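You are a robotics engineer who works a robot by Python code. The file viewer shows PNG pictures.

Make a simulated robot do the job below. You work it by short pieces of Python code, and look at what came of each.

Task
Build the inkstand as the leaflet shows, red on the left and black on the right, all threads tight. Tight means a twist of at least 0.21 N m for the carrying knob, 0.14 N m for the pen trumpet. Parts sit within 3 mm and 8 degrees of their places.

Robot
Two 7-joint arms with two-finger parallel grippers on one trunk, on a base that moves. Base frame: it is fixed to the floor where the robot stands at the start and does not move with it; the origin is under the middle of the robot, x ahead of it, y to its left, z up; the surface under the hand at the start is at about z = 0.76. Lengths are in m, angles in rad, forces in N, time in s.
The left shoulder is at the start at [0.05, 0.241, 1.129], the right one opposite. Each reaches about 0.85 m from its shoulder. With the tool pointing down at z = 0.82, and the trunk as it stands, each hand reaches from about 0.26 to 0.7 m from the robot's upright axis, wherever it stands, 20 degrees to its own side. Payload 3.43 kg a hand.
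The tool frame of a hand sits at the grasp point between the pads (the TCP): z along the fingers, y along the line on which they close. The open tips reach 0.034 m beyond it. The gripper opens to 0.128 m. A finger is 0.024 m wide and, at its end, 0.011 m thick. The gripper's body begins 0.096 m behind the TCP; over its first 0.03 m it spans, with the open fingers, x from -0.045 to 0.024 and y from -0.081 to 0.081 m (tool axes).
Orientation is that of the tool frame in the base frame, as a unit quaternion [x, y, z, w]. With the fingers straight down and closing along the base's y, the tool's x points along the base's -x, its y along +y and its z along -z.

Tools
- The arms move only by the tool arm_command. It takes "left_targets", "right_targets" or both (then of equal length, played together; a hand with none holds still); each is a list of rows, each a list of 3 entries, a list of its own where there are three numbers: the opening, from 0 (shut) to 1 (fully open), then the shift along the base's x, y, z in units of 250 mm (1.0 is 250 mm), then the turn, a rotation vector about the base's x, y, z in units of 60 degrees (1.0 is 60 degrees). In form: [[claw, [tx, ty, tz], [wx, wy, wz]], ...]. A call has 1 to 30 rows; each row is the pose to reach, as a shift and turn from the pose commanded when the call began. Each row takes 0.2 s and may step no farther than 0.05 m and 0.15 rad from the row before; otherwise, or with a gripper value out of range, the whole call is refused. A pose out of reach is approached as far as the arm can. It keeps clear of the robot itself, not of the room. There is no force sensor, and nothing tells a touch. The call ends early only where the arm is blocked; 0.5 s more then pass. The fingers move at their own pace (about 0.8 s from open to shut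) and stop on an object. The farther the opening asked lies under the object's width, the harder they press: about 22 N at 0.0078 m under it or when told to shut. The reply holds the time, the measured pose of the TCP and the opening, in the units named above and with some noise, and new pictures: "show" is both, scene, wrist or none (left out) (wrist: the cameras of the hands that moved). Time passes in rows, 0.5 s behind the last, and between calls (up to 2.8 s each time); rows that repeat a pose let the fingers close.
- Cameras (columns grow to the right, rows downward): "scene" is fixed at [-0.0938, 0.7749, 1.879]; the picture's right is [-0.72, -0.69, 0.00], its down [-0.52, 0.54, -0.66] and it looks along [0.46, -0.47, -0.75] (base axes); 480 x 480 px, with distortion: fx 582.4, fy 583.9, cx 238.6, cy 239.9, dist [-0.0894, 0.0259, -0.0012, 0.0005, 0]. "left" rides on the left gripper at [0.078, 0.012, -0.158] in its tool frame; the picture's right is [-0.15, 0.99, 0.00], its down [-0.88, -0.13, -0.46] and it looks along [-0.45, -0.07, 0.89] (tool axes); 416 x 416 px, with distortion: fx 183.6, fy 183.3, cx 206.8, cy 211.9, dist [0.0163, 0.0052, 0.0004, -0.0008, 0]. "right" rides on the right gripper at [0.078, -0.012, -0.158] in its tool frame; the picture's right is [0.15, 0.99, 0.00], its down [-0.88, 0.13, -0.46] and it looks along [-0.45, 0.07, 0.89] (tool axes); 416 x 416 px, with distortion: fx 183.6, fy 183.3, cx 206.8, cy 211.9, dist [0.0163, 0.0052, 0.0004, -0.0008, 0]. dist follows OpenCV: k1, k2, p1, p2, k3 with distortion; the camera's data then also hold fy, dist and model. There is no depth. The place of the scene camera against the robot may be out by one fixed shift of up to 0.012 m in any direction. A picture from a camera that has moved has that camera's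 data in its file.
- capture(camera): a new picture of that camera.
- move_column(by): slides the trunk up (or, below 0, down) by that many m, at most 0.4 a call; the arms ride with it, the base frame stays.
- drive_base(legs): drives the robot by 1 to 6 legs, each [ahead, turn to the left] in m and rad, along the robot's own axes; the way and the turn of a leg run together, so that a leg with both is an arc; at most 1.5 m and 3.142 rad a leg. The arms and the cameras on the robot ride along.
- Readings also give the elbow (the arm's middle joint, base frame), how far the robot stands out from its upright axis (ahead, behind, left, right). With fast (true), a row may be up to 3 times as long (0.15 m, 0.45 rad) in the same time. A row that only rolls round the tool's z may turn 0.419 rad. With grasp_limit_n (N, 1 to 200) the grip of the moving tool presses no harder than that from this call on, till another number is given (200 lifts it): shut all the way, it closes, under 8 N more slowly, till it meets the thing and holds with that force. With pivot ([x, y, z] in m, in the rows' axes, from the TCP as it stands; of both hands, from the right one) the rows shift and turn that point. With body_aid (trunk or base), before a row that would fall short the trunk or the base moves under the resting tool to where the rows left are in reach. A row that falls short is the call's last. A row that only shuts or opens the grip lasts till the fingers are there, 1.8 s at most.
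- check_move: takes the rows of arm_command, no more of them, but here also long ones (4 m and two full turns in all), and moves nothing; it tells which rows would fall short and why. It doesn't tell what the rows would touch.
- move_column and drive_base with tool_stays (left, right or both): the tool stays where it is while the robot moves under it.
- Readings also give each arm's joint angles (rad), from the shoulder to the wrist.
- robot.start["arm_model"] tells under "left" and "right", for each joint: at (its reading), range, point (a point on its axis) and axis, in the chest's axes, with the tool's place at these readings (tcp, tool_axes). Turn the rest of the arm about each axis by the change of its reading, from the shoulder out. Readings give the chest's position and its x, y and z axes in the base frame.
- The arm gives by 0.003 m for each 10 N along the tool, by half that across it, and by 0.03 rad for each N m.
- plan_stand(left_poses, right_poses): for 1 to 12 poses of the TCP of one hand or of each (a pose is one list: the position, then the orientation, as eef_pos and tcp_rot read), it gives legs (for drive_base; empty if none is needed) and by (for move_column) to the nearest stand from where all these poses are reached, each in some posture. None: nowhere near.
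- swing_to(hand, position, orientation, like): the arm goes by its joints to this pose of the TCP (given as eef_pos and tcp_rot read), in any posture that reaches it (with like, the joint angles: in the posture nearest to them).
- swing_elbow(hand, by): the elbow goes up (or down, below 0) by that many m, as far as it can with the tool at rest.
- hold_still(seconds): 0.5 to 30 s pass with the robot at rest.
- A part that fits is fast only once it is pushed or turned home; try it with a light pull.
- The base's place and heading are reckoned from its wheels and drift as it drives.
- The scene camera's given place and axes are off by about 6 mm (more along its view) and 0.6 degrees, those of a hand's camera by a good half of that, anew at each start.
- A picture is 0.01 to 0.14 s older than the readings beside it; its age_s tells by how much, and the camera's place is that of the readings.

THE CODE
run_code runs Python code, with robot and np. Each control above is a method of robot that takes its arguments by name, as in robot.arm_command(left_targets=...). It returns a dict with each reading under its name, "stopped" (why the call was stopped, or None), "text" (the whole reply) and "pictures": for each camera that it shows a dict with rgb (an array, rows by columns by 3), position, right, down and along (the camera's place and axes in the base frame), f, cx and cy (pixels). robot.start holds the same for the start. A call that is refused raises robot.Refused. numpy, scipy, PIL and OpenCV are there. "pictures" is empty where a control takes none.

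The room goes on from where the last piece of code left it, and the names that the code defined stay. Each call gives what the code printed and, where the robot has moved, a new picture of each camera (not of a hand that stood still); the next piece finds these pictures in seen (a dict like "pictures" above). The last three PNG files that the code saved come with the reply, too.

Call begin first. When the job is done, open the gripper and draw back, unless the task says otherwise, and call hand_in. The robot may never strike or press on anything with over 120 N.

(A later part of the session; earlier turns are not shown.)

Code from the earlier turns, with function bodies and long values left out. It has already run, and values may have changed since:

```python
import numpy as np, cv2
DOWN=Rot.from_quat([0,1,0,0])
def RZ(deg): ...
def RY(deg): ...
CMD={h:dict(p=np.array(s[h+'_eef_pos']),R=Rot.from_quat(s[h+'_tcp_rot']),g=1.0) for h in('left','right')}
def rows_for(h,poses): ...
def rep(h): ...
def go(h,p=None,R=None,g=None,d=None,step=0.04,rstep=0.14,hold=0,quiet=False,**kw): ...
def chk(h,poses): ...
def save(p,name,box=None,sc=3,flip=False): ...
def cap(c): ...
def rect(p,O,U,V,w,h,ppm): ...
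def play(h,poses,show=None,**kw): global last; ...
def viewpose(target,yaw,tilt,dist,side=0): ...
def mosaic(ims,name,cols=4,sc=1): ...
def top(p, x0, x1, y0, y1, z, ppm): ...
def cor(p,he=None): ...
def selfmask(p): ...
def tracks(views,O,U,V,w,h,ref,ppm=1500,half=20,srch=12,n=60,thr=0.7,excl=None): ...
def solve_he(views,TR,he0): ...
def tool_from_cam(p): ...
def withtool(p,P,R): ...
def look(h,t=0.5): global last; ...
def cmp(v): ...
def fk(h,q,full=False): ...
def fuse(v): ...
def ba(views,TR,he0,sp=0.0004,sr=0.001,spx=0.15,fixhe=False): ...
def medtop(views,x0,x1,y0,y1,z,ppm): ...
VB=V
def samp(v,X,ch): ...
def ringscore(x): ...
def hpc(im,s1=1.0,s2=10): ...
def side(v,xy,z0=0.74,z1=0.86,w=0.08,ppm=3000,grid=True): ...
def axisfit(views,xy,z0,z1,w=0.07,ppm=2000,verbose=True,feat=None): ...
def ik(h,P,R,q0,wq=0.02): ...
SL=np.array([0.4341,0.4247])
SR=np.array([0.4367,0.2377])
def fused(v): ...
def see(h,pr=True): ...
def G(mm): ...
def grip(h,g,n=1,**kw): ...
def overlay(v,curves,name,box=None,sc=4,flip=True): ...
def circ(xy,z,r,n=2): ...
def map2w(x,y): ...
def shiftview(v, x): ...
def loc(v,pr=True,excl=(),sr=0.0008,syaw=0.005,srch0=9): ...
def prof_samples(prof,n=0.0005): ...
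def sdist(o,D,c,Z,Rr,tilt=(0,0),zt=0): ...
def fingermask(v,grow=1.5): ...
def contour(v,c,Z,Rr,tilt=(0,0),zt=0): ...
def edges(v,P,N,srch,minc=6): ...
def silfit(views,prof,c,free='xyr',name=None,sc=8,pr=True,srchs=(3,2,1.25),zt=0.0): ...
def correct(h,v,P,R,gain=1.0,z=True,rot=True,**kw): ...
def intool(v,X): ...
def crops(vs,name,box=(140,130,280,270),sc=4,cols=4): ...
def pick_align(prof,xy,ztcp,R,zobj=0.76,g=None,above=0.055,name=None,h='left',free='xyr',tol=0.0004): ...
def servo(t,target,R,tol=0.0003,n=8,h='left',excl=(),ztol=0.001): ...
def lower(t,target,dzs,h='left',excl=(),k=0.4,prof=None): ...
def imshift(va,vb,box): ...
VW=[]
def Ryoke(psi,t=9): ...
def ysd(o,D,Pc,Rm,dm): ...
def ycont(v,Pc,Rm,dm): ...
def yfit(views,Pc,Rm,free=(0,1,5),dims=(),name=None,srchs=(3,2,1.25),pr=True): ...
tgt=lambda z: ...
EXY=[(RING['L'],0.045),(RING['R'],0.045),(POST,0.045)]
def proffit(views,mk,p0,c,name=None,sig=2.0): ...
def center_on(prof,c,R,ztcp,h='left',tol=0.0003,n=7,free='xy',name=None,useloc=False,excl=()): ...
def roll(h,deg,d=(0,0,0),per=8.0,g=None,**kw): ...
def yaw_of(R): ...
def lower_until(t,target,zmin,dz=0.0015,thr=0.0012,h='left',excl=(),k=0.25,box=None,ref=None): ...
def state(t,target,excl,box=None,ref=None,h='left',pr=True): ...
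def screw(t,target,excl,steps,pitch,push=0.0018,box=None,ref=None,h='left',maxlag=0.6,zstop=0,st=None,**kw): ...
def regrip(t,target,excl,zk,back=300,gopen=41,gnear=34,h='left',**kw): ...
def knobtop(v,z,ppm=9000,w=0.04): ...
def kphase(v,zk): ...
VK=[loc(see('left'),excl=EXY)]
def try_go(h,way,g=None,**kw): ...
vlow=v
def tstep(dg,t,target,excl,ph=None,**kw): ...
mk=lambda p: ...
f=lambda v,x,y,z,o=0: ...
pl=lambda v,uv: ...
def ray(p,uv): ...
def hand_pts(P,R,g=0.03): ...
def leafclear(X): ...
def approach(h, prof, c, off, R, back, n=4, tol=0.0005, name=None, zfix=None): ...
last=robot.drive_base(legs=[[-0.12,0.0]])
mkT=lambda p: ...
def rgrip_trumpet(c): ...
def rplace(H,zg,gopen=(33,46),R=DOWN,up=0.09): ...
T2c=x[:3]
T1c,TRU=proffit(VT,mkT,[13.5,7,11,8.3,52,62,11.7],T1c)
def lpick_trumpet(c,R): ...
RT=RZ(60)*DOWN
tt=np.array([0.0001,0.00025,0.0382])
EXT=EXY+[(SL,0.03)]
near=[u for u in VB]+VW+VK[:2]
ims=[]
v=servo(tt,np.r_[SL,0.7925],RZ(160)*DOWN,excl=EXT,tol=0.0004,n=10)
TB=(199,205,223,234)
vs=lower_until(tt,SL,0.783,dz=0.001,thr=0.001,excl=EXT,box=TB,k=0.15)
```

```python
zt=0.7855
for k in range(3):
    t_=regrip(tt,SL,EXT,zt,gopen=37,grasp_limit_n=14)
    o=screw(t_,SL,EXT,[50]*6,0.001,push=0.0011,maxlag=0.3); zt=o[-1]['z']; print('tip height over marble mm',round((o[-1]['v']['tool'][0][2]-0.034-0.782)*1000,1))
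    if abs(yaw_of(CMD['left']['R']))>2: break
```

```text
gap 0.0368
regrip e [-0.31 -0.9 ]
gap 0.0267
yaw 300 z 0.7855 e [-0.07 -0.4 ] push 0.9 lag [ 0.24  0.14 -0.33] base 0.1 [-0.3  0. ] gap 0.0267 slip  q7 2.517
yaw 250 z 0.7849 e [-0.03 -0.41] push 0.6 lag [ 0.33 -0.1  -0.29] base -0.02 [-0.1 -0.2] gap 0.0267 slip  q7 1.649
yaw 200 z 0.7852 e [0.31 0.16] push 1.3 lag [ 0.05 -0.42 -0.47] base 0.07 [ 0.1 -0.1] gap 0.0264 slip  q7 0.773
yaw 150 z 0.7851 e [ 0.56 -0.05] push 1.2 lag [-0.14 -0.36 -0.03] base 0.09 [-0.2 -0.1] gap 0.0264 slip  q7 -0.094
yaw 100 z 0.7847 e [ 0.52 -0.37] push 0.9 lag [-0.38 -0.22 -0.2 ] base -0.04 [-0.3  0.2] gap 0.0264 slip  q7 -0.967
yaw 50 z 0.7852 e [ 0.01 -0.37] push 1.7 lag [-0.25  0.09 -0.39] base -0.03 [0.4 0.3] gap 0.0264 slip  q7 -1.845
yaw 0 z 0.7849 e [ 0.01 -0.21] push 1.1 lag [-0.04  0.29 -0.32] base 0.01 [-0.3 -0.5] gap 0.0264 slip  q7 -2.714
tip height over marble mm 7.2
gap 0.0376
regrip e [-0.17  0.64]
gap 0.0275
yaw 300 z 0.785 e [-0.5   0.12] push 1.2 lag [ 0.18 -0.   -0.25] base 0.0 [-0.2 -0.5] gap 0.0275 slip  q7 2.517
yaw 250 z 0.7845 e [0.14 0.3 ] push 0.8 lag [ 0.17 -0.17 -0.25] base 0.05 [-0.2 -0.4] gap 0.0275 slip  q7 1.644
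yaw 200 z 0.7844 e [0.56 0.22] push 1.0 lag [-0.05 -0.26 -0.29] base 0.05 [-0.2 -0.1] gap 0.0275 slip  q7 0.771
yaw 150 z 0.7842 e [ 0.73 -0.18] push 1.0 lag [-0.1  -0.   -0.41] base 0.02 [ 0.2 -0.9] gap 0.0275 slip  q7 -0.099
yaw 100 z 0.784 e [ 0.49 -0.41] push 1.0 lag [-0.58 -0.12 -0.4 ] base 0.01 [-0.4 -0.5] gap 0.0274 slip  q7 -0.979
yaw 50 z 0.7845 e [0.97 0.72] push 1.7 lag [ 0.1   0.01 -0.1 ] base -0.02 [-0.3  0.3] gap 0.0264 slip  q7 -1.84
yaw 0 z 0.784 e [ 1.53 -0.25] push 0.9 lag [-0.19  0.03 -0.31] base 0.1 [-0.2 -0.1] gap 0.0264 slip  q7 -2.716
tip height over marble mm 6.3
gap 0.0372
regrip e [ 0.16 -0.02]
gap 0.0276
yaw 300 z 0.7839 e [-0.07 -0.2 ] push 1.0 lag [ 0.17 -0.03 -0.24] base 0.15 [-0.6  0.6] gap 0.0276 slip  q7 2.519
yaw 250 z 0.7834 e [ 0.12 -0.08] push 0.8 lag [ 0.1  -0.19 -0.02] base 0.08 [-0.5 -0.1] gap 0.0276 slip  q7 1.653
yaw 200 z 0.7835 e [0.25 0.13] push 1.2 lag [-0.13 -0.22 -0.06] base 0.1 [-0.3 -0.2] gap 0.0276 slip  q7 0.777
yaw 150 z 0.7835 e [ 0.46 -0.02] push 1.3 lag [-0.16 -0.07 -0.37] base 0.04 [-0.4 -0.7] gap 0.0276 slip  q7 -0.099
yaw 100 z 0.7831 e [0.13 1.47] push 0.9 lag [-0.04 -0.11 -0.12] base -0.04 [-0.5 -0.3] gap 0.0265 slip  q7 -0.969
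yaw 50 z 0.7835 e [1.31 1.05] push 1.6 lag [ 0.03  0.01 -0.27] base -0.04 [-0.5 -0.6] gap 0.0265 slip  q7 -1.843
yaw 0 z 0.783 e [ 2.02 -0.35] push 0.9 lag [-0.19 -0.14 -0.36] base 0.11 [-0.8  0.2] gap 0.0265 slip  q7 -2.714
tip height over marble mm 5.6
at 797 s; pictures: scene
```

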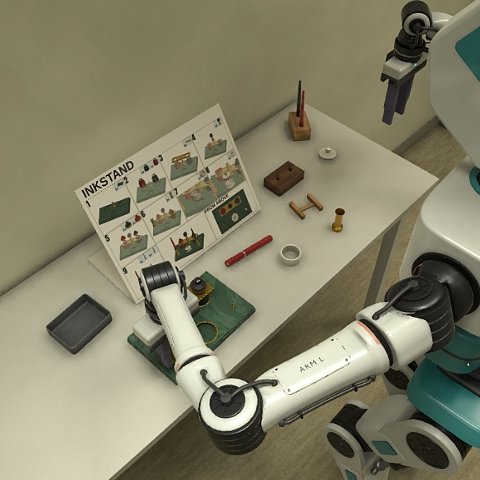

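```python
def regrip2(target,excl,zk,back,dz=0,gopen=37,h='left',**kw):
    grip(h,G(gopen)); roll(h,back,per=22,d=(0,0,dz))
    for i in range(3):
        v=loc(see(h,False),False,excl); e=v['tool'][0][:2]-np.array(target)[:2]
        if np.linalg.norm(e)<0.0006 or i==2: break
        go(h,d=np.r_[-0.55*e,0],quiet=True)
    print('regrip e',np.round(e*1000,2),'tip over marble',round((v['tool'][0][2]-0.034-0.782)*1000,1))
    grip(h,0,**kw)
    v=loc(see(h,False),False,excl); return np.array([0,0,v['tool'][0][2]-zk])
t_=regrip2(SL,EXT,zt,288,dz=-0.0012,grasp_limit_n=200)
o=screw(t_,SL,EXT,[24]*12,0.001,push=0.0011,maxlag=0.1); zt=o[-1]['z']
```

```text
gap 0.0374
regrip e [0.19 0.16] tip over marble 3.8
gap 0.0261
yaw 288 z 0.7831 e [-0.22  0.24] push 0.4 lag [ 0.15  0.24 -0.29] base -0.02 [-0.1  0.2] gap 0.0261 slip  q7 2.307
yaw 264 z 0.783 e [-0.02  0.31] push 0.8 lag [ 0.31  0.14 -0.11] base -0.03 [-0.5  0.1] gap 0.0261 slip  q7 1.895
yaw 240 z 0.7837 e [0.07 0.64] push 1.8 lag [ 0.4  -0.05 -0.47] base 0.06 [ 0.2 -0.2] gap 0.0261 slip  q7 1.473
yaw 216 z 0.7833 e [0.4  0.47] push 1.0 lag [ 0.3  -0.05 -0.41] base -0.06 [-0.5 -0.2] gap 0.0261 slip  q7 1.054
yaw 192 z 0.7831 e [0.66 0.32] push 1.0 lag [ 0.06 -0.25 -0.3 ] base 0.05 [-1.  -0.5] gap 0.0261 slip  q7 0.639
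yaw 168 z 0.7829 e [ 0.75 -0.05] push 0.9 lag [-0.04 -0.19 -0.16] base -0.0 [-0.9 -0.4] gap 0.0261 slip  q7 0.222
yaw 144 z 0.7827 e [ 0.76 -0.29] push 0.9 lag [-0.19 -0.31 -0.35] base 0.1 [-0.1 -0.4] gap 0.0261 slip  q7 -0.202
yaw 120 z 0.7828 e [ 0.69 -0.53] push 1.2 lag [-0.28 -0.09 -0.3 ] base 0.04 [-0.5 -0.1] gap 0.0261 slip  q7 -0.623
yaw 96 z 0.7827 e [ 0.47 -0.78] push 1.0 lag [-0.55 -0.07 -0.09] base 0.02 [-0.1 -0.5] gap 0.0261 slip  q7 -1.042
yaw 72 z 0.7828 e [ 0.02 -0.77] push 1.3 lag [-0.55  0.1  -0.32] base -0.03 [-0.3  0.3] gap 0.0261 slip  q7 -1.464
yaw 48 z 0.7828 e [-0.07 -0.68] push 1.2 lag [-0.51  0.14 -0.04] base -0.01 [-0.3  0.1] gap 0.0261 slip  q7 -1.876
yaw 24 z 0.7826 e [-0.19 -0.55] push 1.0 lag [-0.27  0.07 -0.37] base 0.01 [-0.  -0.1] gap 0.0261 slip  q7 -2.299
yaw 0 z 0.7827 e [-0.23 -0.16] push 1.2 lag [-0.22  0.32 -0.39] base 0.06 [-0.4 -0.2] gap 0.0261 slip  q7 -2.719
at 821 s; pictures: scene
```

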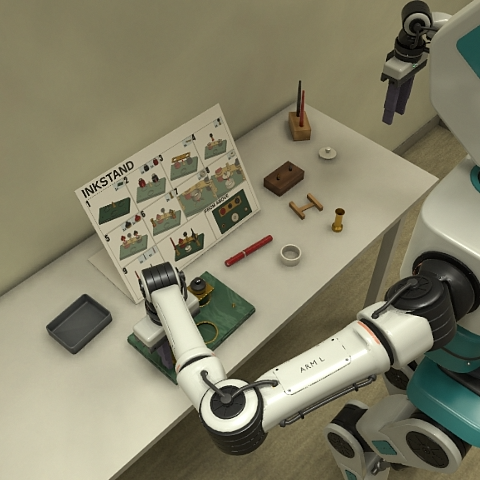

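```python
def screw2(t,target,excl,steps,free,thr=0.33,**kw):
    out=[state(t,target,excl)]; g0=out[0]['gap']
    for dg in steps:
        dz=np.clip(0.5*(out[-1]['push']-0.0011),-0.0005,0.0005)-0.001*dg/360
        if not roll('left',-dg,d=np.r_[0,0,dz],per=8,**kw): break
        st=state(t,target,excl); out.append(st)
        if st['lag']-free>thr or abs(st['gap']-g0)>0.00025 or abs(st['byaw'])>0.6: print('stop'); break
    return out
t_=regrip2(SL,EXT,zt,288)
o=screw2(t_,SL,EXT,[16]*18,-0.27); zt=o[-1]['z']
```

```text
gap 0.0373
regrip e [ 0.33 -0.17] tip over marble 2.6
gap 0.026
yaw 288 z 0.7828 e [-0.12 -0.04] push 0.4 lag [ 0.19  0.12 -0.08] base 0.07 [0.2 0. ] gap 0.026 slip  q7 2.309
yaw 272 z 0.7829 e [-0.1   0.05] push 0.9 lag [ 0.2   0.1  -0.17] base 0.05 [0.  0.2] gap 0.026 slip  q7 2.032
yaw 256 z 0.7822 e [ 0.16 -0.13] push 0.4 lag [ 0.23  0.04 -0.31] base -0.05 [-0.4  0.6] gap 0.026 slip  q7 1.751
yaw 240 z 0.7832 e [-0.09  0.31] push 1.8 lag [ 0.22  0.01 -0.17] base 0.07 [ 0.3 -0.1] gap 0.026 slip  q7 1.475
yaw 224 z 0.7828 e [0.19 0.22] push 1.0 lag [ 0.17 -0.09 -0.32] base -0.05 [-0.   0.3] gap 0.026 slip  q7 1.194
yaw 208 z 0.7828 e [0.13 0.34] push 1.2 lag [ 0.13 -0.2  -0.44] base -0.05 [ 0.3 -0.1] gap 0.026 slip  q7 0.911
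yaw 192 z 0.7825 e [0.41 0.22] push 0.9 lag [ 0.02 -0.24 -0.28] base 0.05 [-0.1 -0.4] gap 0.026 slip  q7 0.635
yaw 176 z 0.7825 e [0.45 0.12] push 1.0 lag [-0.02 -0.39  0.22] base 0.05 [-0.2  0.1] gap 0.026 slip  q7 0.365
stop
at 839 s; pictures: scene, left
```

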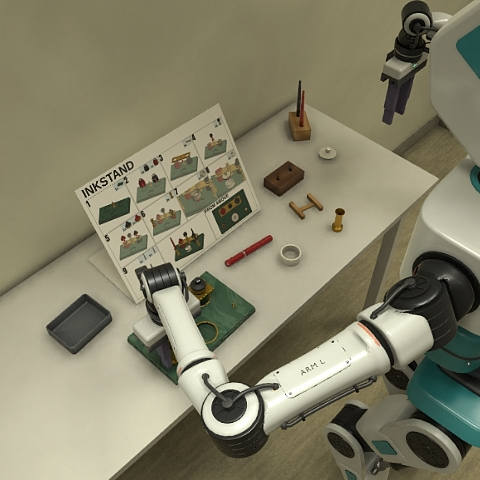

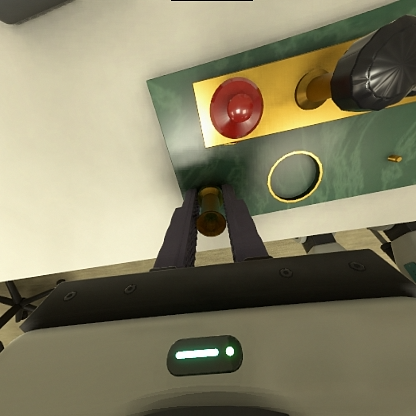

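```python
F0=-0.06
o=[]
for i in range(14):
    st=tstep(4,t_,SL,EXT); o.append(st)
    m=np.mean([a['lag'] for a in o[-3:]])
    if (len(o)>=3 and np.radians(m-F0)/0.03>0.25) or st['lag']-F0>0.7 or st['gap']>0.0264 or abs(st['byaw'])>0.5: break
```

```text
yaw 172.3 lag now/held/vision 0.13 0.25 0.19 Nm 0.18 gap 0.0262 z 0.7825 e [0.35 0.06] phase 
yaw 168.3 lag now/held/vision 0.1 0.02 0.0 Nm 0.05 gap 0.0262 z 0.7824 e [0.4  0.02] phase 
yaw 164.3 lag now/held/vision 0.41 0.31 0.24 Nm 0.22 gap 0.0266 z 0.7822 e [-0.05  0.13] phase
at 842 s; pictures: scene, left
```

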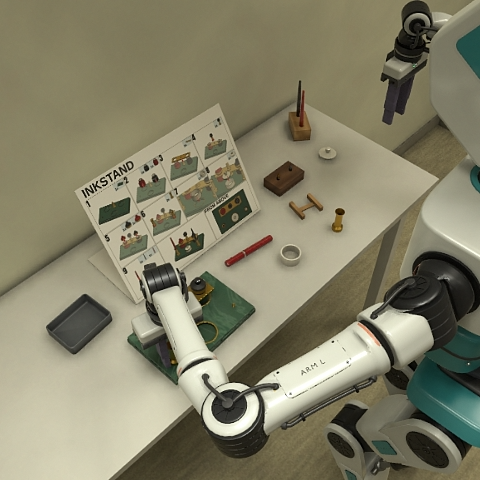

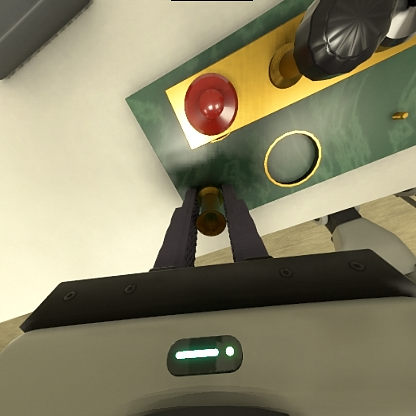

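```python
for i in range(14):
    st=tstep(3,t_,SL,EXT); o.append(st)
    if st['lag']-F0>0.8 or abs(st['byaw'])>0.5: break
```

```text
yaw 161.3 lag now/held/vision 0.39 0.29 0.2 Nm 0.2 gap 0.0269 z 0.7822 e [0.14 0.11] phase 
yaw 158.3 lag now/held/vision 0.02 0.05 0.01 Nm 0.06 gap 0.0269 z 0.7823 e [-0.07  0.26] phase 
yaw 155.3 lag now/held/vision 0.46 0.12 0.06 Nm 0.1 gap 0.0273 z 0.7823 e [ 0.52 -0.01] phase 
yaw 152.3 lag now/held/vision 0.51 0.44 0.44 Nm 0.29 gap 0.0272 z 0.7822 e [0.   0.23] phase 
yaw 149.3 lag now/held/vision 0.2 0.25 0.16 Nm 0.18 gap 0.0272 z 0.7823 e [-0.32  0.53] phase 
yaw 146.3 lag now/held/vision -0.02 0.01 -0.08 Nm 0.04 gap 0.0272 z 0.7823 e [0.06 0.26] phase 
yaw 143.3 lag now/held/vision 0.33 0.14 0.09 Nm 0.12 gap 0.0272 z 0.7821 e [0.27 0.03] phase 
yaw 140.3 lag now/held/vision -0.29 -0.33 -0.36 Nm -0.16 gap 0.027 z 0.7823 e [-0.14  0.48] phase 
yaw 137.3 lag now/held/vision 0.13 -0.46 -0.45 Nm -0.23 gap 0.0266 z 0.7821 e [-0.13  0.49] phase 
yaw 134.3 lag now/held/vision -0.1 -0.07 -0.05 Nm -0.0 gap 0.0265 z 0.7821 e [-0.27  0.69] phase 
yaw 131.3 lag now/held/vision 0.54 0.4 0.41 Nm 0.27 gap 0.0262 z 0.782 e [-0.34  0.78] phase 
yaw 128.3 lag now/held/vision 0.51 0.45 0.48 Nm 0.29 gap 0.0267 z 0.782 e [0.06 0.4 ] phase 
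yaw 125.3 lag now/held/vision 0.54 0.46 0.54 Nm 0.3 gap 0.027 z 0.7821 e [0.06 0.35] phase 
yaw 122.3 lag now/held/vision 0.56 0.43 0.43 Nm 0.29 gap 0.0272 z 0.7819 e [-0.06  0.55] phase
at 856 s; pictures: scene, left
```

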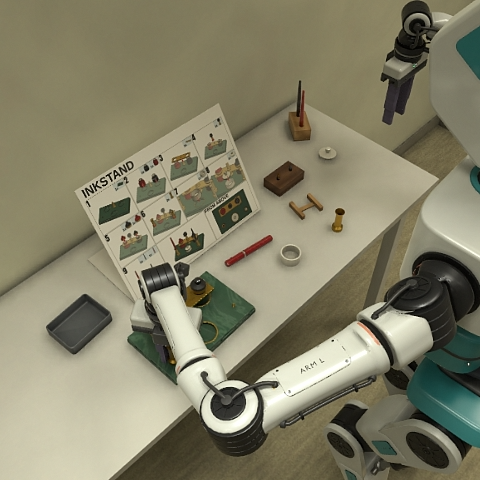

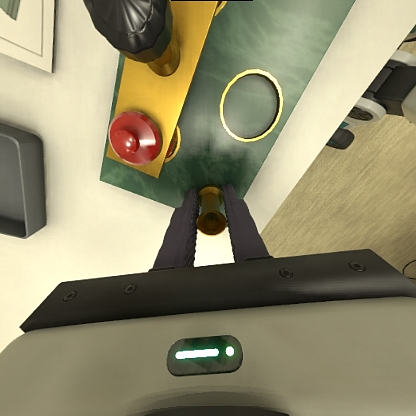

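```python
grip('left',G(38))
fr=[]
for i in range(6):
    roll('left',-3); fr.append(state(t_,SL,EXT,pr=False)['lag'])
print(np.round(fr,2),np.mean(fr))
go('left',d=[0,0,0.085],step=0.012,quiet=True)
VS=[loc(see('left'),excl=EXT)]
try_go('left',[([0.47,0.42,0.93],RZ(20)*RY(-30)*DOWN)],g=1); VS.append(loc(see('left'),excl=EXT))
x=silfit(VS,TRU,np.r_[SL,0.782],'xyz','a.png'); print((x[:2]-SL)*1000)
```

```text
gap 0.038
[-0.09 -0.1  -0.06 -0.06 -0.08 -0.14] -0.08886125984833859
left fused [0.4337 0.4249 0.904 ] err [1.  0.7 1.6] [-0.03 -0.24 -0.11] gap 0.038 q [1.185, 1.278, -1.147, 1.74, -1.67, 1.637, -0.89]
loc n 76 res px 0.09 shift mm [ 0.16  0.08 -0.63] deg [-0.01  0.    0.03] tool [0.4338 0.425  0.9033]
left fused [0.4709 0.4191 0.9317] err [ 0.9 -0.9  1.7] [ 0.21  0.38 -0.31] gap 0.1279 q [1.159, 1.426, -1.187, 2.093, -2.082, 1.311, -2.087]
loc n 91 res px 0.08 shift mm [ 1.37  0.43 -0.29] deg [-0.01  0.01  0.04] tool [0.4723 0.4195 0.9314]
fit c [0.4345 0.4239 0.7815] dr mm 0.0 tilt deg [0. 0.] res 0.29 n 176
[0.343  0.0585]
at 868 s; pictures: scene, left, a.png
```

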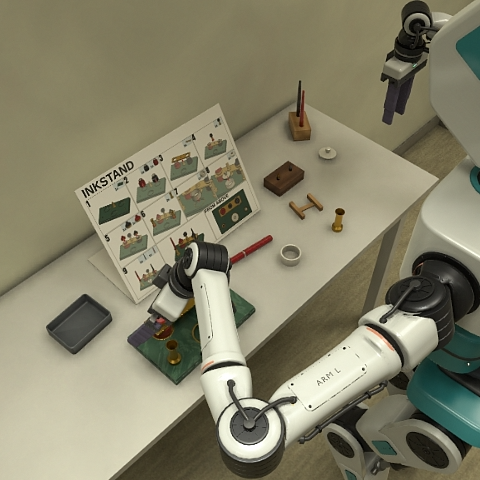

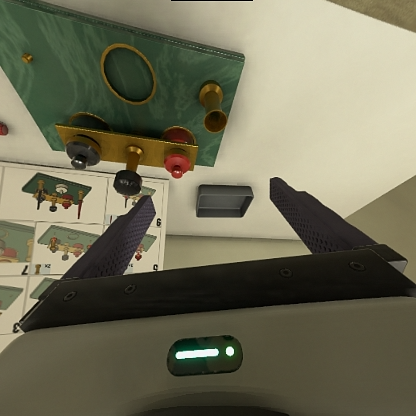

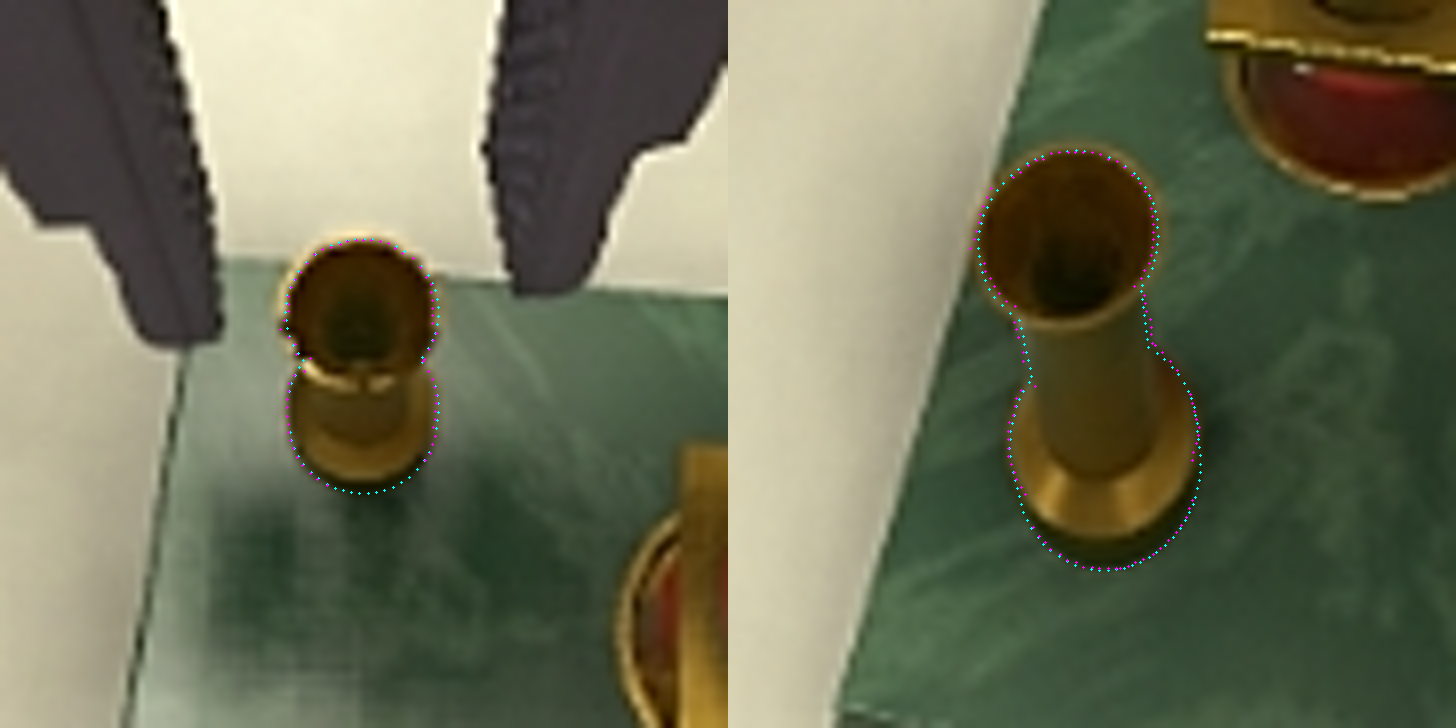

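```python
try_go('left',[([0.42,0.30,0.96],RT),([0.42,0.0,0.92],RT)])
t0,t1=lpick_trumpet(T2c,RT)
```

```text
centre e mm [ 0.39 -0.22  0.53] rot [-0.03  0.18 -0.  ]
  centre e mm [0.67 0.22 9.27] rot [-0.08  0.21 -0.02]
  centre e mm [0.51 0.15 2.37] rot [-0.07  0.21 -0.  ]
  centre e mm [0.46 0.23 0.05] rot [-0.09  0.22  0.06]
  centre e mm [0.46 0.19 0.05] rot [-0.09  0.22  0.05]
  centre e mm [-0.19 -0.47 -0.04] rot [-0.07  0.23  0.03]
  centre e mm [-0.23 -0.37 -0.04] rot [-0.06  0.23  0.03]
  centre e mm [0.51 0.23 0.18] rot [-0.07  0.19  0.04]
pre [ 0.3505  0.246  36.7809]
gap 0.033
gap 0.0275
left fused [ 0.4199 -0.1252  0.7968] err [1.6 0.1 1.7] [-0.07  0.19  0.04] gap 0.0274 q [1.244, -0.194, -1.571, 1.138, -1.885, 1.496, -0.75]
left fused [ 0.4196 -0.1252  0.9021] err [1.3 0.1 2. ] [-0.06  0.19 -0.02] gap 0.0274 q [1.403, -0.185, -1.424, 1.232, -1.784, 1.681, -0.703]
fit c [ 0.4189 -0.1257  0.8653] dr mm 0.0 tilt deg [0.2 0.7] res 0.14 n 68
in tool [ 0.6853  0.2554 36.7804]
at 887 s; pictures: scene, left, b.png, a.png
```

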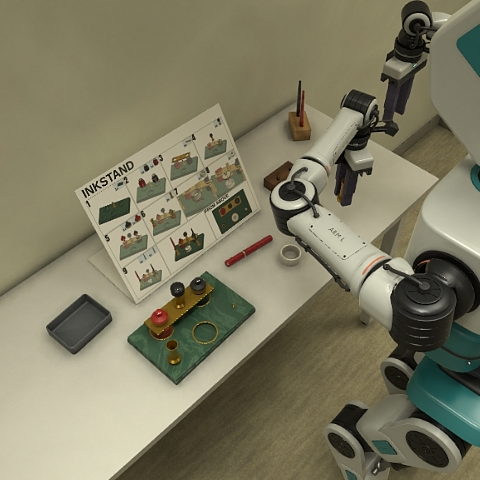

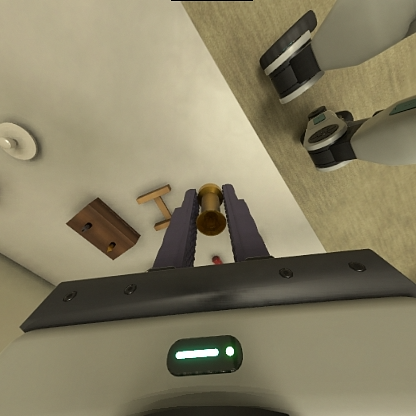

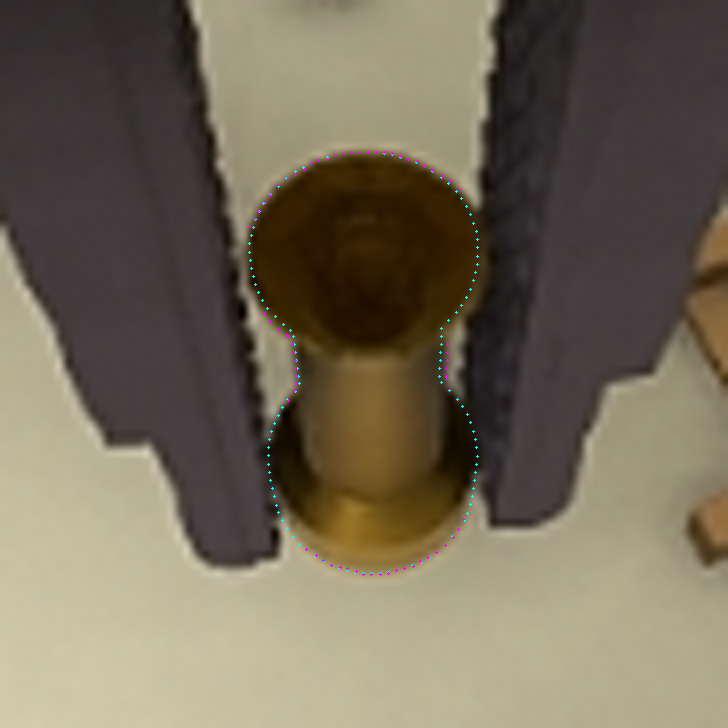

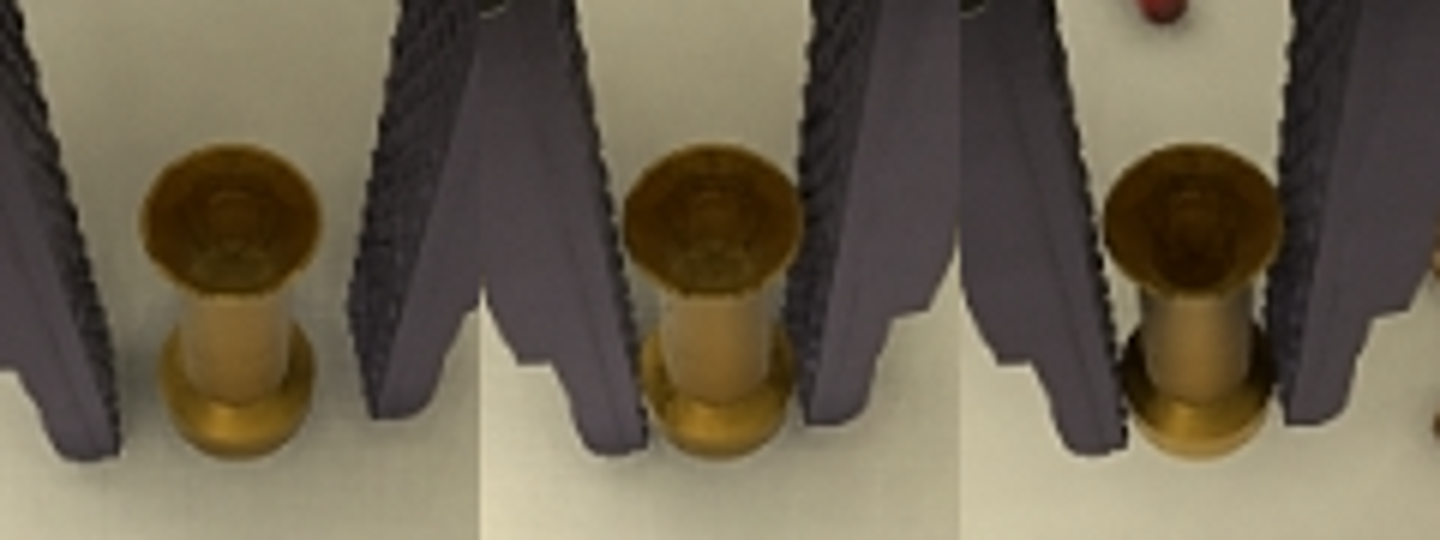

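```python
tt=np.array([0.00055,0.00025,0.0368])
try_go('left',[([0.42,0.1,0.91],RT),(np.r_[SR,0.91],RT)],step=0.03)
roll('left',170,per=20); print(last["left joints allow a turn about the tool's z of"],last['left_joint angles'])
go('left',np.r_[SR-[0.0015,0.0005],0.85],step=0.015,quiet=True)
EXT=EXY+[(SL,0.03),(SR,0.03)]
v=servo(tt,np.r_[SR,0.7935],RZ(230)*DOWN,excl=EXT,tol=0.0004,n=10); _=loc(v,excl=EXT)
P,R=v['tool']; x=silfit([v],TRU,P+R.apply(tt),'xy'); print(intool(v,x[:3])*1000)
vs=lower_until(tt,SR,0.783,dz=0.001,thr=0.001,excl=EXT,box=TB,k=0.15)
crops([v]+vs[-2:],'a.png',box=(170,170,250,260),sc=6)
```

```text
[4.712, -1.222] [1.232, 0.881, -1.173, 1.895, -1.733, 1.763, 1.824]
  servo e mm [ 0.19 -0.72 20.59] rot [ 0.08  0.04 -0.44]
  servo e mm [ 0.31 -0.25  2.22] rot [0.13 0.04 0.09]
  servo e mm [ 0.2  -0.14  0.5 ] rot [0.1  0.06 0.06]
loc n 75 res px 0.08 shift mm [-0.01 -0.01 -0.03] deg [ 0.01 -0.   -0.  ] tool [0.4368 0.238  0.8308]
fit c [0.4377 0.2387 0.794 ] dr mm 0.0 tilt deg [0. 0.] res 0.19 n 46
[ 1.0546  0.3252 36.8002]
  z 0.7927 xy e [ 0.28 -0.05] tool-cmd [ 1.6 -0.4  1. ] [ 0.12  0.04 -0.22] gap 0.0274 slip [0.05 0.01 1.  ]
  z 0.7923 xy e [ 0.21 -0.05] tool-cmd [ 1.6 -0.4  1.6] [ 0.11  0.08 -0.24] gap 0.0274 slip [0.03 0.   1.  ]
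  z 0.7911 xy e [-0.52 -0.76] tool-cmd [ 0.8 -1.1  1.4] [ 0.07  0.04 -0.24] gap 0.0274 slip [0.04 0.01 1.  ]
  z 0.7903 xy e [-0.37 -0.62] tool-cmd [ 0.9 -1.1  1.7] [ 0.14  0.08 -0.22] gap 0.0274 slip [0.04 0.01 0.99]
  z 0.789 xy e [-0.41 -0.64] tool-cmd [ 0.8 -1.2  1.3] [ 0.12  0.01 -0.23] gap 0.0274 slip [0.05 0.01 0.99]
  z 0.7877 xy e [0.31 0.04] tool-cmd [ 1.5 -0.7  1. ] [ 0.11  0.03 -0.23] gap 0.0274 slip [ 0.02 -0.    0.99]
  z 0.7871 xy e [0.29 0.08] tool-cmd [ 1.5 -0.6  1.4] [ 0.06  0.09 -0.24] gap 0.0274 slip [0.01 0.   0.99]
  z 0.786 xy e [ 0.08 -0.18] tool-cmd [ 1.3 -0.8  1.4] [ 0.07 -0.03 -0.26] gap 0.0275 slip [0.02 0.13 0.97]
  z 0.786 xy e [ 0.14 -0.18] tool-cmd [ 1.4 -0.9  2.3] [ 0.09  0.02 -0.24] gap 0.0275 slip [-0.02  0.13  0.98]
  z 0.786 xy e [ 0.15 -0.18] tool-cmd [ 1.4 -0.9  3.3] [ 0.09  0.01 -0.24] gap 0.0275 slip [-0.05  0.15  0.97]
contact
at 908 s; pictures: scene, left, a.png
```

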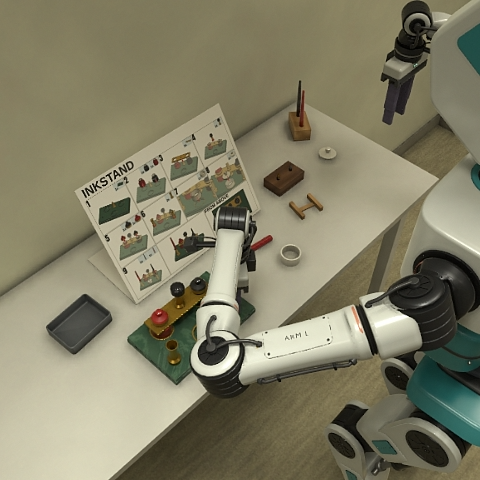

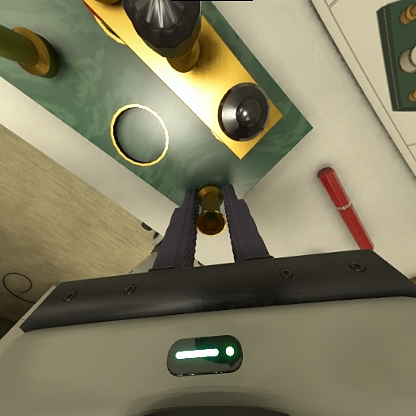

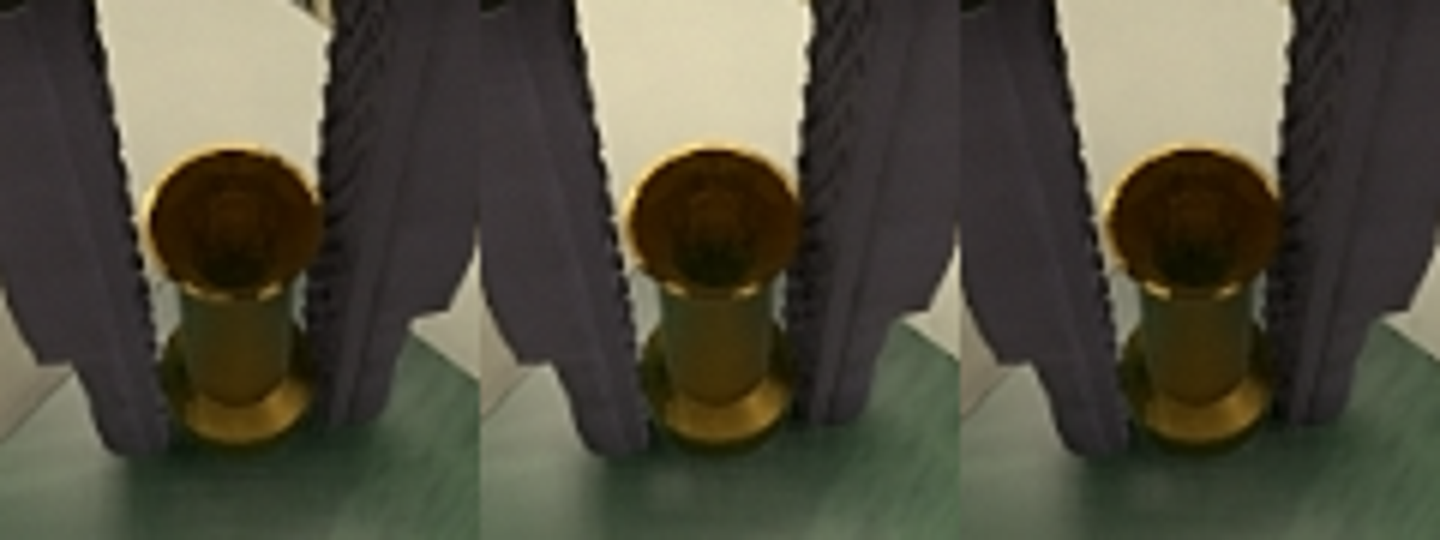

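```python
o=screw(tt,SR,EXT,[42]*6,0.001,push=0.0022)
go('left',d=[0,0,0.003],step=0.002,quiet=True); st=state(tt,SR,EXT)
go('left',d=[0,0,-0.002],step=0.002,quiet=True); st=state(tt,SR,EXT)
```

```text
yaw 230 z 0.786 e [ 0.14 -0.19] push 3.4 lag [ 0.07  0.01 -0.29] base -0.03 [-0.2  1.1] gap 0.0275 slip  q7 1.799
yaw 188 z 0.7854 e [-0.06  0.04] push 2.1 lag [ 0.11 -0.13 -0.03] base -0.08 [-0.3  0.7] gap 0.0274 slip  q7 1.08
yaw 146 z 0.7856 e [ 0.1  -0.22] push 2.4 lag [ 0.05 -0.22 -0.24] base -0.13 [-0.1  1.7] gap 0.0274 slip  q7 0.351
loc failed 6
yaw 104 z 0.7846 e [0.64 0.42] push 1.4 lag [-0.16 -0.28 -0.23] base 0.0 [0. 0.] gap 0.0263 slip  q7 -0.379
loc failed 5
yaw 62 z 0.7851 e [ 0.26 -0.46] push 2.6 lag [-0.33 -0.12 -0.17] base 0.0 [0. 0.] gap 0.0263 slip  q7 -1.107
yaw 20 z 0.7843 e [-0.09  0.  ] push 1.6 lag [-0.15  0.03 -0.41] base -0.09 [-0.5  1. ] gap 0.0263 slip  q7 -1.838
yaw 338 z 0.7842 e [-0.3   0.39] push 2.1 lag [-0.04  0.19 -0.16] base -0.09 [-0.2  1.4] gap 0.0263 slip  q7 -2.564
yaw 338 z 0.7842 e [-0.3  0.4] push -0.9 lag [-0.05  0.19 -0.09] base -0.06 [-0.3  1.3] gap 0.0263 slip  q7 -2.562
yaw 338 z 0.7842 e [-0.29  0.4 ] push 1.1 lag [-0.05  0.19 -0.08] base -0.07 [-0.3  1.3] gap 0.0263 slip  q7 -2.562
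at 923 s; pictures: scene, left
```

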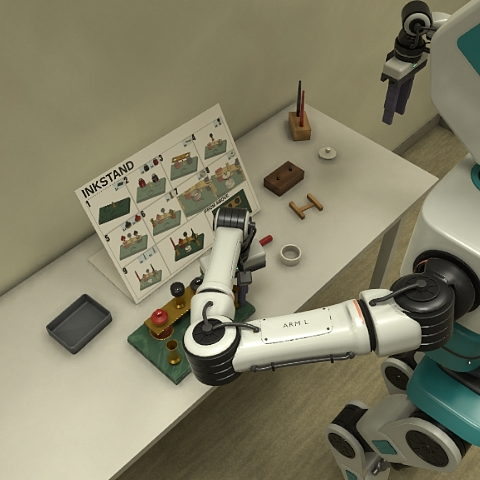

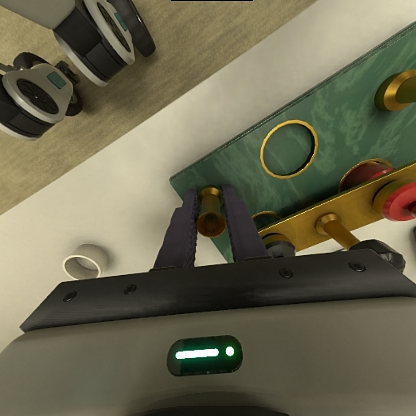

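```python
zt=0.7853
for k in range(3):
    t_=regrip2(SR,EXT,zt,288,dz=0.001 if k==0 else 0,grasp_limit_n=200)
    o=screw2(t_,SR,EXT,[48]*6,-0.25,thr=0.5); zt=o[-1]['z']
    if abs(yaw_of(CMD['left']['R'])+22)>2: break
```

```text
gap 0.0374
regrip e [-0.08 -0.42] tip over marble 4.4
gap 0.0264
yaw 266 z 0.7854 e [-0.05 -0.41] push -0.5 lag [ 0.02 -0.1  -0.44] base -0.05 [-0.1  1.2] gap 0.0264 slip  q7 2.417
yaw 218 z 0.7859 e [-0.22 -0.1 ] push 0.7 lag [-0.11 -0.03 -0.4 ] base -0.07 [-0.6  1.1] gap 0.0264 slip  q7 1.588
yaw 170 z 0.7854 e [-0.28  0.34] push 0.5 lag [-0.08 -0.02 -0.25] base -0.07 [0.1 0.9] gap 0.0264 slip  q7 0.764
loc failed 4
yaw 122 z 0.7854 e [-0.1   1.02] push 1.0 lag [-0.09 -0.01 -0.3 ] base 0.0 [0. 0.] gap 0.0264 slip  q7 -0.07
yaw 74 z 0.7849 e [0.57 0.46] push 0.6 lag [ 0.02  0.06 -0.29] base -0.1 [-0.4  0.8] gap 0.0264 slip  q7 -0.899
yaw 26 z 0.7847 e [1.29 0.42] push 0.9 lag [ 0.04  0.01 -0.34] base -0.17 [-0.3  0.1] gap 0.0264 slip  q7 -1.733
yaw 338 z 0.7848 e [ 0.73 -0.3 ] push 1.2 lag [ 0.1  -0.03 -0.56] base -0.09 [0.2 0.8] gap 0.0264 slip  q7 -2.567
gap 0.0375
regrip e [-0.3 -0.5] tip over marble 2.0
gap 0.0261
yaw 266 z 0.785 e [-0.11 -0.63] push 0.2 lag [ 0.1  -0.08 -0.2 ] base -0.1 [0.4 1.7] gap 0.0261 slip  q7 2.424
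yaw 218 z 0.7854 e [-0.38 -0.19] push 1.3 lag [-0.05 -0.11 -0.52] base -0.07 [0.  1.1] gap 0.0261 slip  q7 1.588
yaw 170 z 0.7852 e [-0.57  0.37] push 1.1 lag [-0.13 -0.03 -0.39] base -0.07 [0.1 0.8] gap 0.0261 slip  q7 0.761
loc failed 3
yaw 122 z 0.7859 e [-0.   1.7] push 1.9 lag [-0.17 -0.03 -0.5 ] base 0.0 [0. 0.] gap 0.0261 slip  q7 -0.075
yaw 74 z 0.7846 e [0.54 0.82] push 0.4 lag [-0.06  0.03 -0.14] base 0.02 [-0.1  0.8] gap 0.0261 slip  q7 -0.897
yaw 26 z 0.7845 e [1.4  0.39] push 0.8 lag [ 0.05  0.08 -0.02] base -0.15 [-0.7  0.8] gap 0.0261 slip  q7 -1.728
yaw 338 z 0.7845 e [ 0.91 -0.37] push 1.1 lag [ 0.1   0.03 -0.05] base -0.03 [-0.   0.9] gap 0.0261 slip  q7 -2.56
gap 0.0372
regrip e [ 0.28 -0.48] tip over marble 1.3
gap 0.0263
yaw 266 z 0.7846 e [-0.08 -0.3 ] push -0.1 lag [ 0.11  0.15 -0.1 ] base -0.05 [-0.1  0.7] gap 0.0263 slip  q7 2.421
yaw 218 z 0.785 e [-0.24  0.04] push 1.0 lag [ 0.14  0.01 -0.41] base -0.01 [-0.2  1. ] gap 0.0263 slip  q7 1.588
yaw 170 z 0.7846 e [-0.26  0.39] push 0.8 lag [ 0.15 -0.1  -0.35] base -0.05 [-0.2  1.1] gap 0.0263 slip  q7 0.766
loc failed 2
yaw 122 z 0.7849 e [-0.1   1.19] push 1.4 lag [ 0.04 -0.15 -0.41] base 0.0 [0. 0.] gap 0.0263 slip  q7 -0.066
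yaw 74 z 0.7845 e [0.5  0.36] push 1.0 lag [-0.12 -0.1  -0.31] base 0.01 [0. 1.] gap 0.0263 slip  q7 -0.901
yaw 26 z 0.7838 e [1.26 0.44] push 0.5 lag [-0.12  0.   -0.54] base -0.18 [-1.2  0.4] gap 0.0263 slip  q7 -1.737
yaw 338 z 0.7841 e [ 0.61 -0.25] push 1.2 lag [-0.11  0.06 -0.26] base -0.09 [-0.3  0.7] gap 0.0263 slip  q7 -2.562
at 980 s; pictures: scene, left
```

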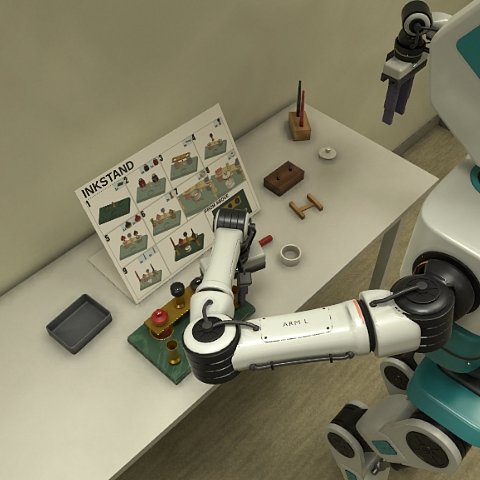

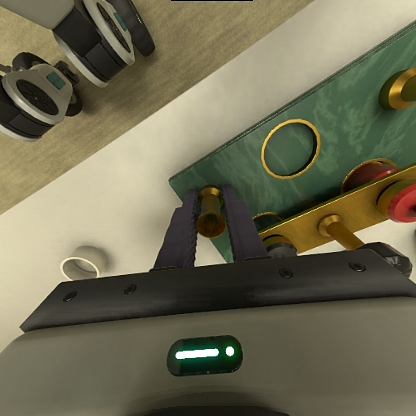

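```python
zt=0.7829
t_=regrip2(SR,EXT,zt,288,dz=0.0023)
o=screw2(t_,SR,EXT,[24]*12,-0.3,thr=0.42); zt=o[-1]['z']; print('tip',(o[-1]['v']['tool'][0][2]-0.816)*1000)
```

```text
gap 0.0373
regrip e [ 0.49 -0.16] tip over marble 2.0
gap 0.0261
yaw 266 z 0.7828 e [-0.06  0.6 ] push -0.1 lag [ 0.18  0.16 -0.14] base -0.01 [0.  1.3] gap 0.0261 slip  q7 2.416
yaw 242 z 0.7831 e [0.26 0.65] push 0.8 lag [ 0.24  0.04 -0.32] base -0.04 [0.3 1.7] gap 0.0261 slip  q7 2.005
yaw 218 z 0.7833 e [0.55 0.58] push 1.2 lag [ 0.22 -0.   -0.44] base -0.11 [0.1 1.1] gap 0.0261 slip  q7 1.59
yaw 194 z 0.7833 e [0.75 0.38] push 1.2 lag [ 0.13 -0.18 -0.2 ] base -0.11 [0.3 1.1] gap 0.0261 slip  q7 1.18
yaw 170 z 0.7829 e [0.76 0.18] push 0.9 lag [ 0.1  -0.28 -0.18] base -0.11 [0.2 0.8] gap 0.0261 slip  q7 0.77
yaw 146 z 0.7831 e [ 0.88 -0.48] push 1.3 lag [-0.03 -0.39 -0.5 ] base -0.17 [-0.3  1.2] gap 0.0261 slip  q7 0.349
loc failed 3
yaw 122 z 0.7832 e [-0.1   0.43] push 1.3 lag [-0.2  -0.36 -0.17] base 0.0 [0. 0.] gap 0.0261 slip  q7 -0.063
loc failed 7
yaw 98 z 0.7833 e [-0.25  1.11] push 1.4 lag [-0.3  -0.14 -0.45] base 0.0 [0. 0.] gap 0.0261 slip  q7 -0.487
yaw 74 z 0.7825 e [ 0.17 -0.68] push 0.5 lag [-0.33 -0.01 -0.47] base -0.13 [0.1 1.1] gap 0.0261 slip  q7 -0.906
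yaw 50 z 0.7825 e [ 0.04 -0.23] push 0.8 lag [-0.38  0.17 -0.49] base 0.06 [0.5 0.3] gap 0.0261 slip  q7 -1.321
yaw 26 z 0.7822 e [ 0.4  -0.03] push 0.7 lag [-0.25  0.19 -0.47] base -0.26 [-0.5  1. ] gap 0.0261 slip  q7 -1.737
yaw 2 z 0.7826 e [-0.15 -0.13] push 1.4 lag [-0.25  0.27 -0.47] base -0.15 [-0.4  0.4] gap 0.0261 slip  q7 -2.154
yaw 338 z 0.7823 e [-0.22  0.08] push 1.1 lag [-0.08  0.28 -0.33] base -0.08 [0.3 1.2] gap 0.0261 slip  q7 -2.569
tip 1.4917373658400734
at 1004 s; pictures: scene
```

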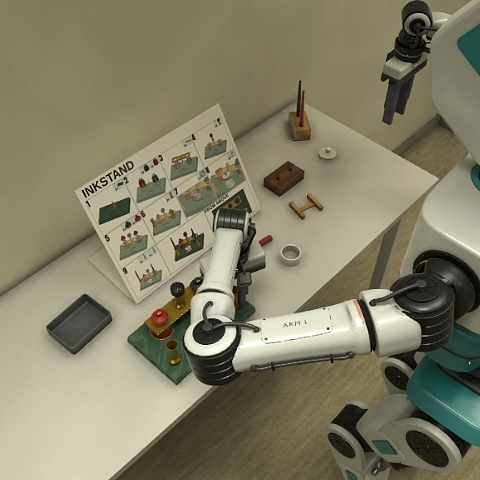

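```python
t_=regrip2(SR,EXT,zt,288,dz=0.0018)
o=screw2(t_,SR,EXT,[12]*20,-0.3,thr=0.38); zt=o[-1]['z']; print('tip',(o[-1]['v']['tool'][0][2]-0.816)*1000)
```

```text
gap 0.0373
regrip e [0.6  0.21] tip over marble 1.6
gap 0.0263
yaw 266 z 0.7824 e [-0.05 -0.33] push -0.5 lag [ 0.11  0.03 -0.14] base -0.08 [-0.1  1.2] gap 0.0263 slip  q7 2.424
yaw 254 z 0.7826 e [-0.07 -0.23] push 0.2 lag [ 0.07 -0.04 -0.19] base -0.03 [-0.   0.8] gap 0.0263 slip  q7 2.217
yaw 242 z 0.7827 e [-0.15 -0.22] push 0.8 lag [ 0.09 -0.04 -0.19] base -0.03 [0.1 1.4] gap 0.0263 slip  q7 2.009
yaw 230 z 0.783 e [-0.05 -0.12] push 1.2 lag [ 0.04 -0.13  0.08] base -0.08 [-0.2  1.3] gap 0.0262 slip  q7 1.806
yaw 218 z 0.7826 e [0.17 0.31] push 0.8 lag [ 0.06 -0.2   0.49] base -0.09 [-0.1  1.1] gap 0.0263 slip  q7 1.606
stop
tip 1.8422133887647796
at 1018 s; pictures: scene, left
```

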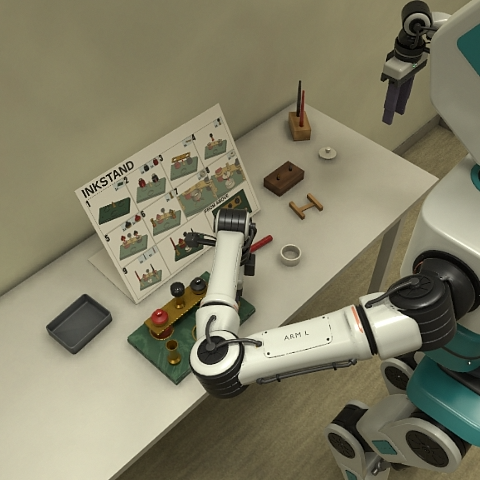

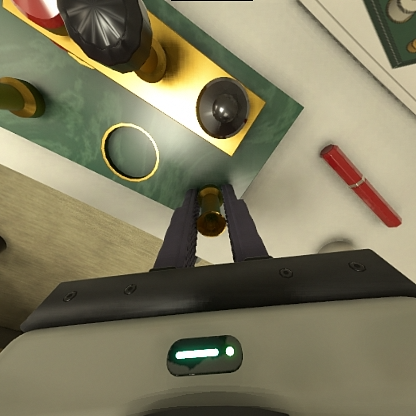

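```python
F0=-0.12
for i in range(4):
    st=tstep(3,t_,SR,EXT)
    if st['lag']-F0>0.8 or st['gap']>0.0268: break
grip('left',G(38))
fr=[]
for i in range(5):
    roll('left',-3); fr.append(state(t_,SR,EXT,pr=False)['lag'])
print(np.round(fr,2),np.mean(fr))
go('left',d=[0,0,0.09],step=0.012,quiet=True)
VS=[loc(see('left'),excl=EXT)]
roll('left',-100,per=20)
try_go('left',[([0.45,0.24,0.95],RZ(20)*DOWN),([0.47,0.24,0.93],RZ(0)*RY(-30)*DOWN)],g=1); VS.append(loc(see('left'),excl=EXT))
x=silfit(VS,TRU,np.r_[SR,0.782],'xyz','a.png'); print((x[:2]-SR)*1000)
```

```text
yaw 215.3 lag now/held/vision 0.58 0.59 0.62 Nm 0.42 gap 0.0266 z 0.7827 e [0.3  0.36] phase 
yaw 212.3 lag now/held/vision 0.57 0.57 0.57 Nm 0.4 gap 0.0274 z 0.7824 e [0.3  0.34] phase 
gap 0.0377
[ 0.   -0.05  0.01  0.05  0.07] 0.016270551760008405
left fused [0.4374 0.2404 0.9071] err [2.  1.1 0. ] [-0.04 -0.27  0.03] gap 0.0377 q [1.283, 0.906, -1.251, 1.909, -1.712, 1.71, 1.265]
loc n 70 res px 0.07 shift mm [-0.86 -1.1   0.83] deg [ 0.01 -0.   -0.02] tool [0.4366 0.2393 0.9079]
left fused [0.4726 0.241  0.9311] err [2.6 1.  1.1] [ 0.23  0.33 -0.02] gap 0.128 q [1.349, 1.072, -1.379, 2.227, -2.131, 1.421, -1.979]
loc n 79 res px 0.06 shift mm [ 0.76 -1.58  0.18] deg [-0.   -0.    0.03] tool [0.4733 0.2394 0.9313]
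fit c [0.4375 0.2386 0.7814] dr mm 0.0 tilt deg [0. 0.] res 0.33 n 166
[0.3852 0.142 ]
at 1033 s; pictures: scene, left, a.png
```

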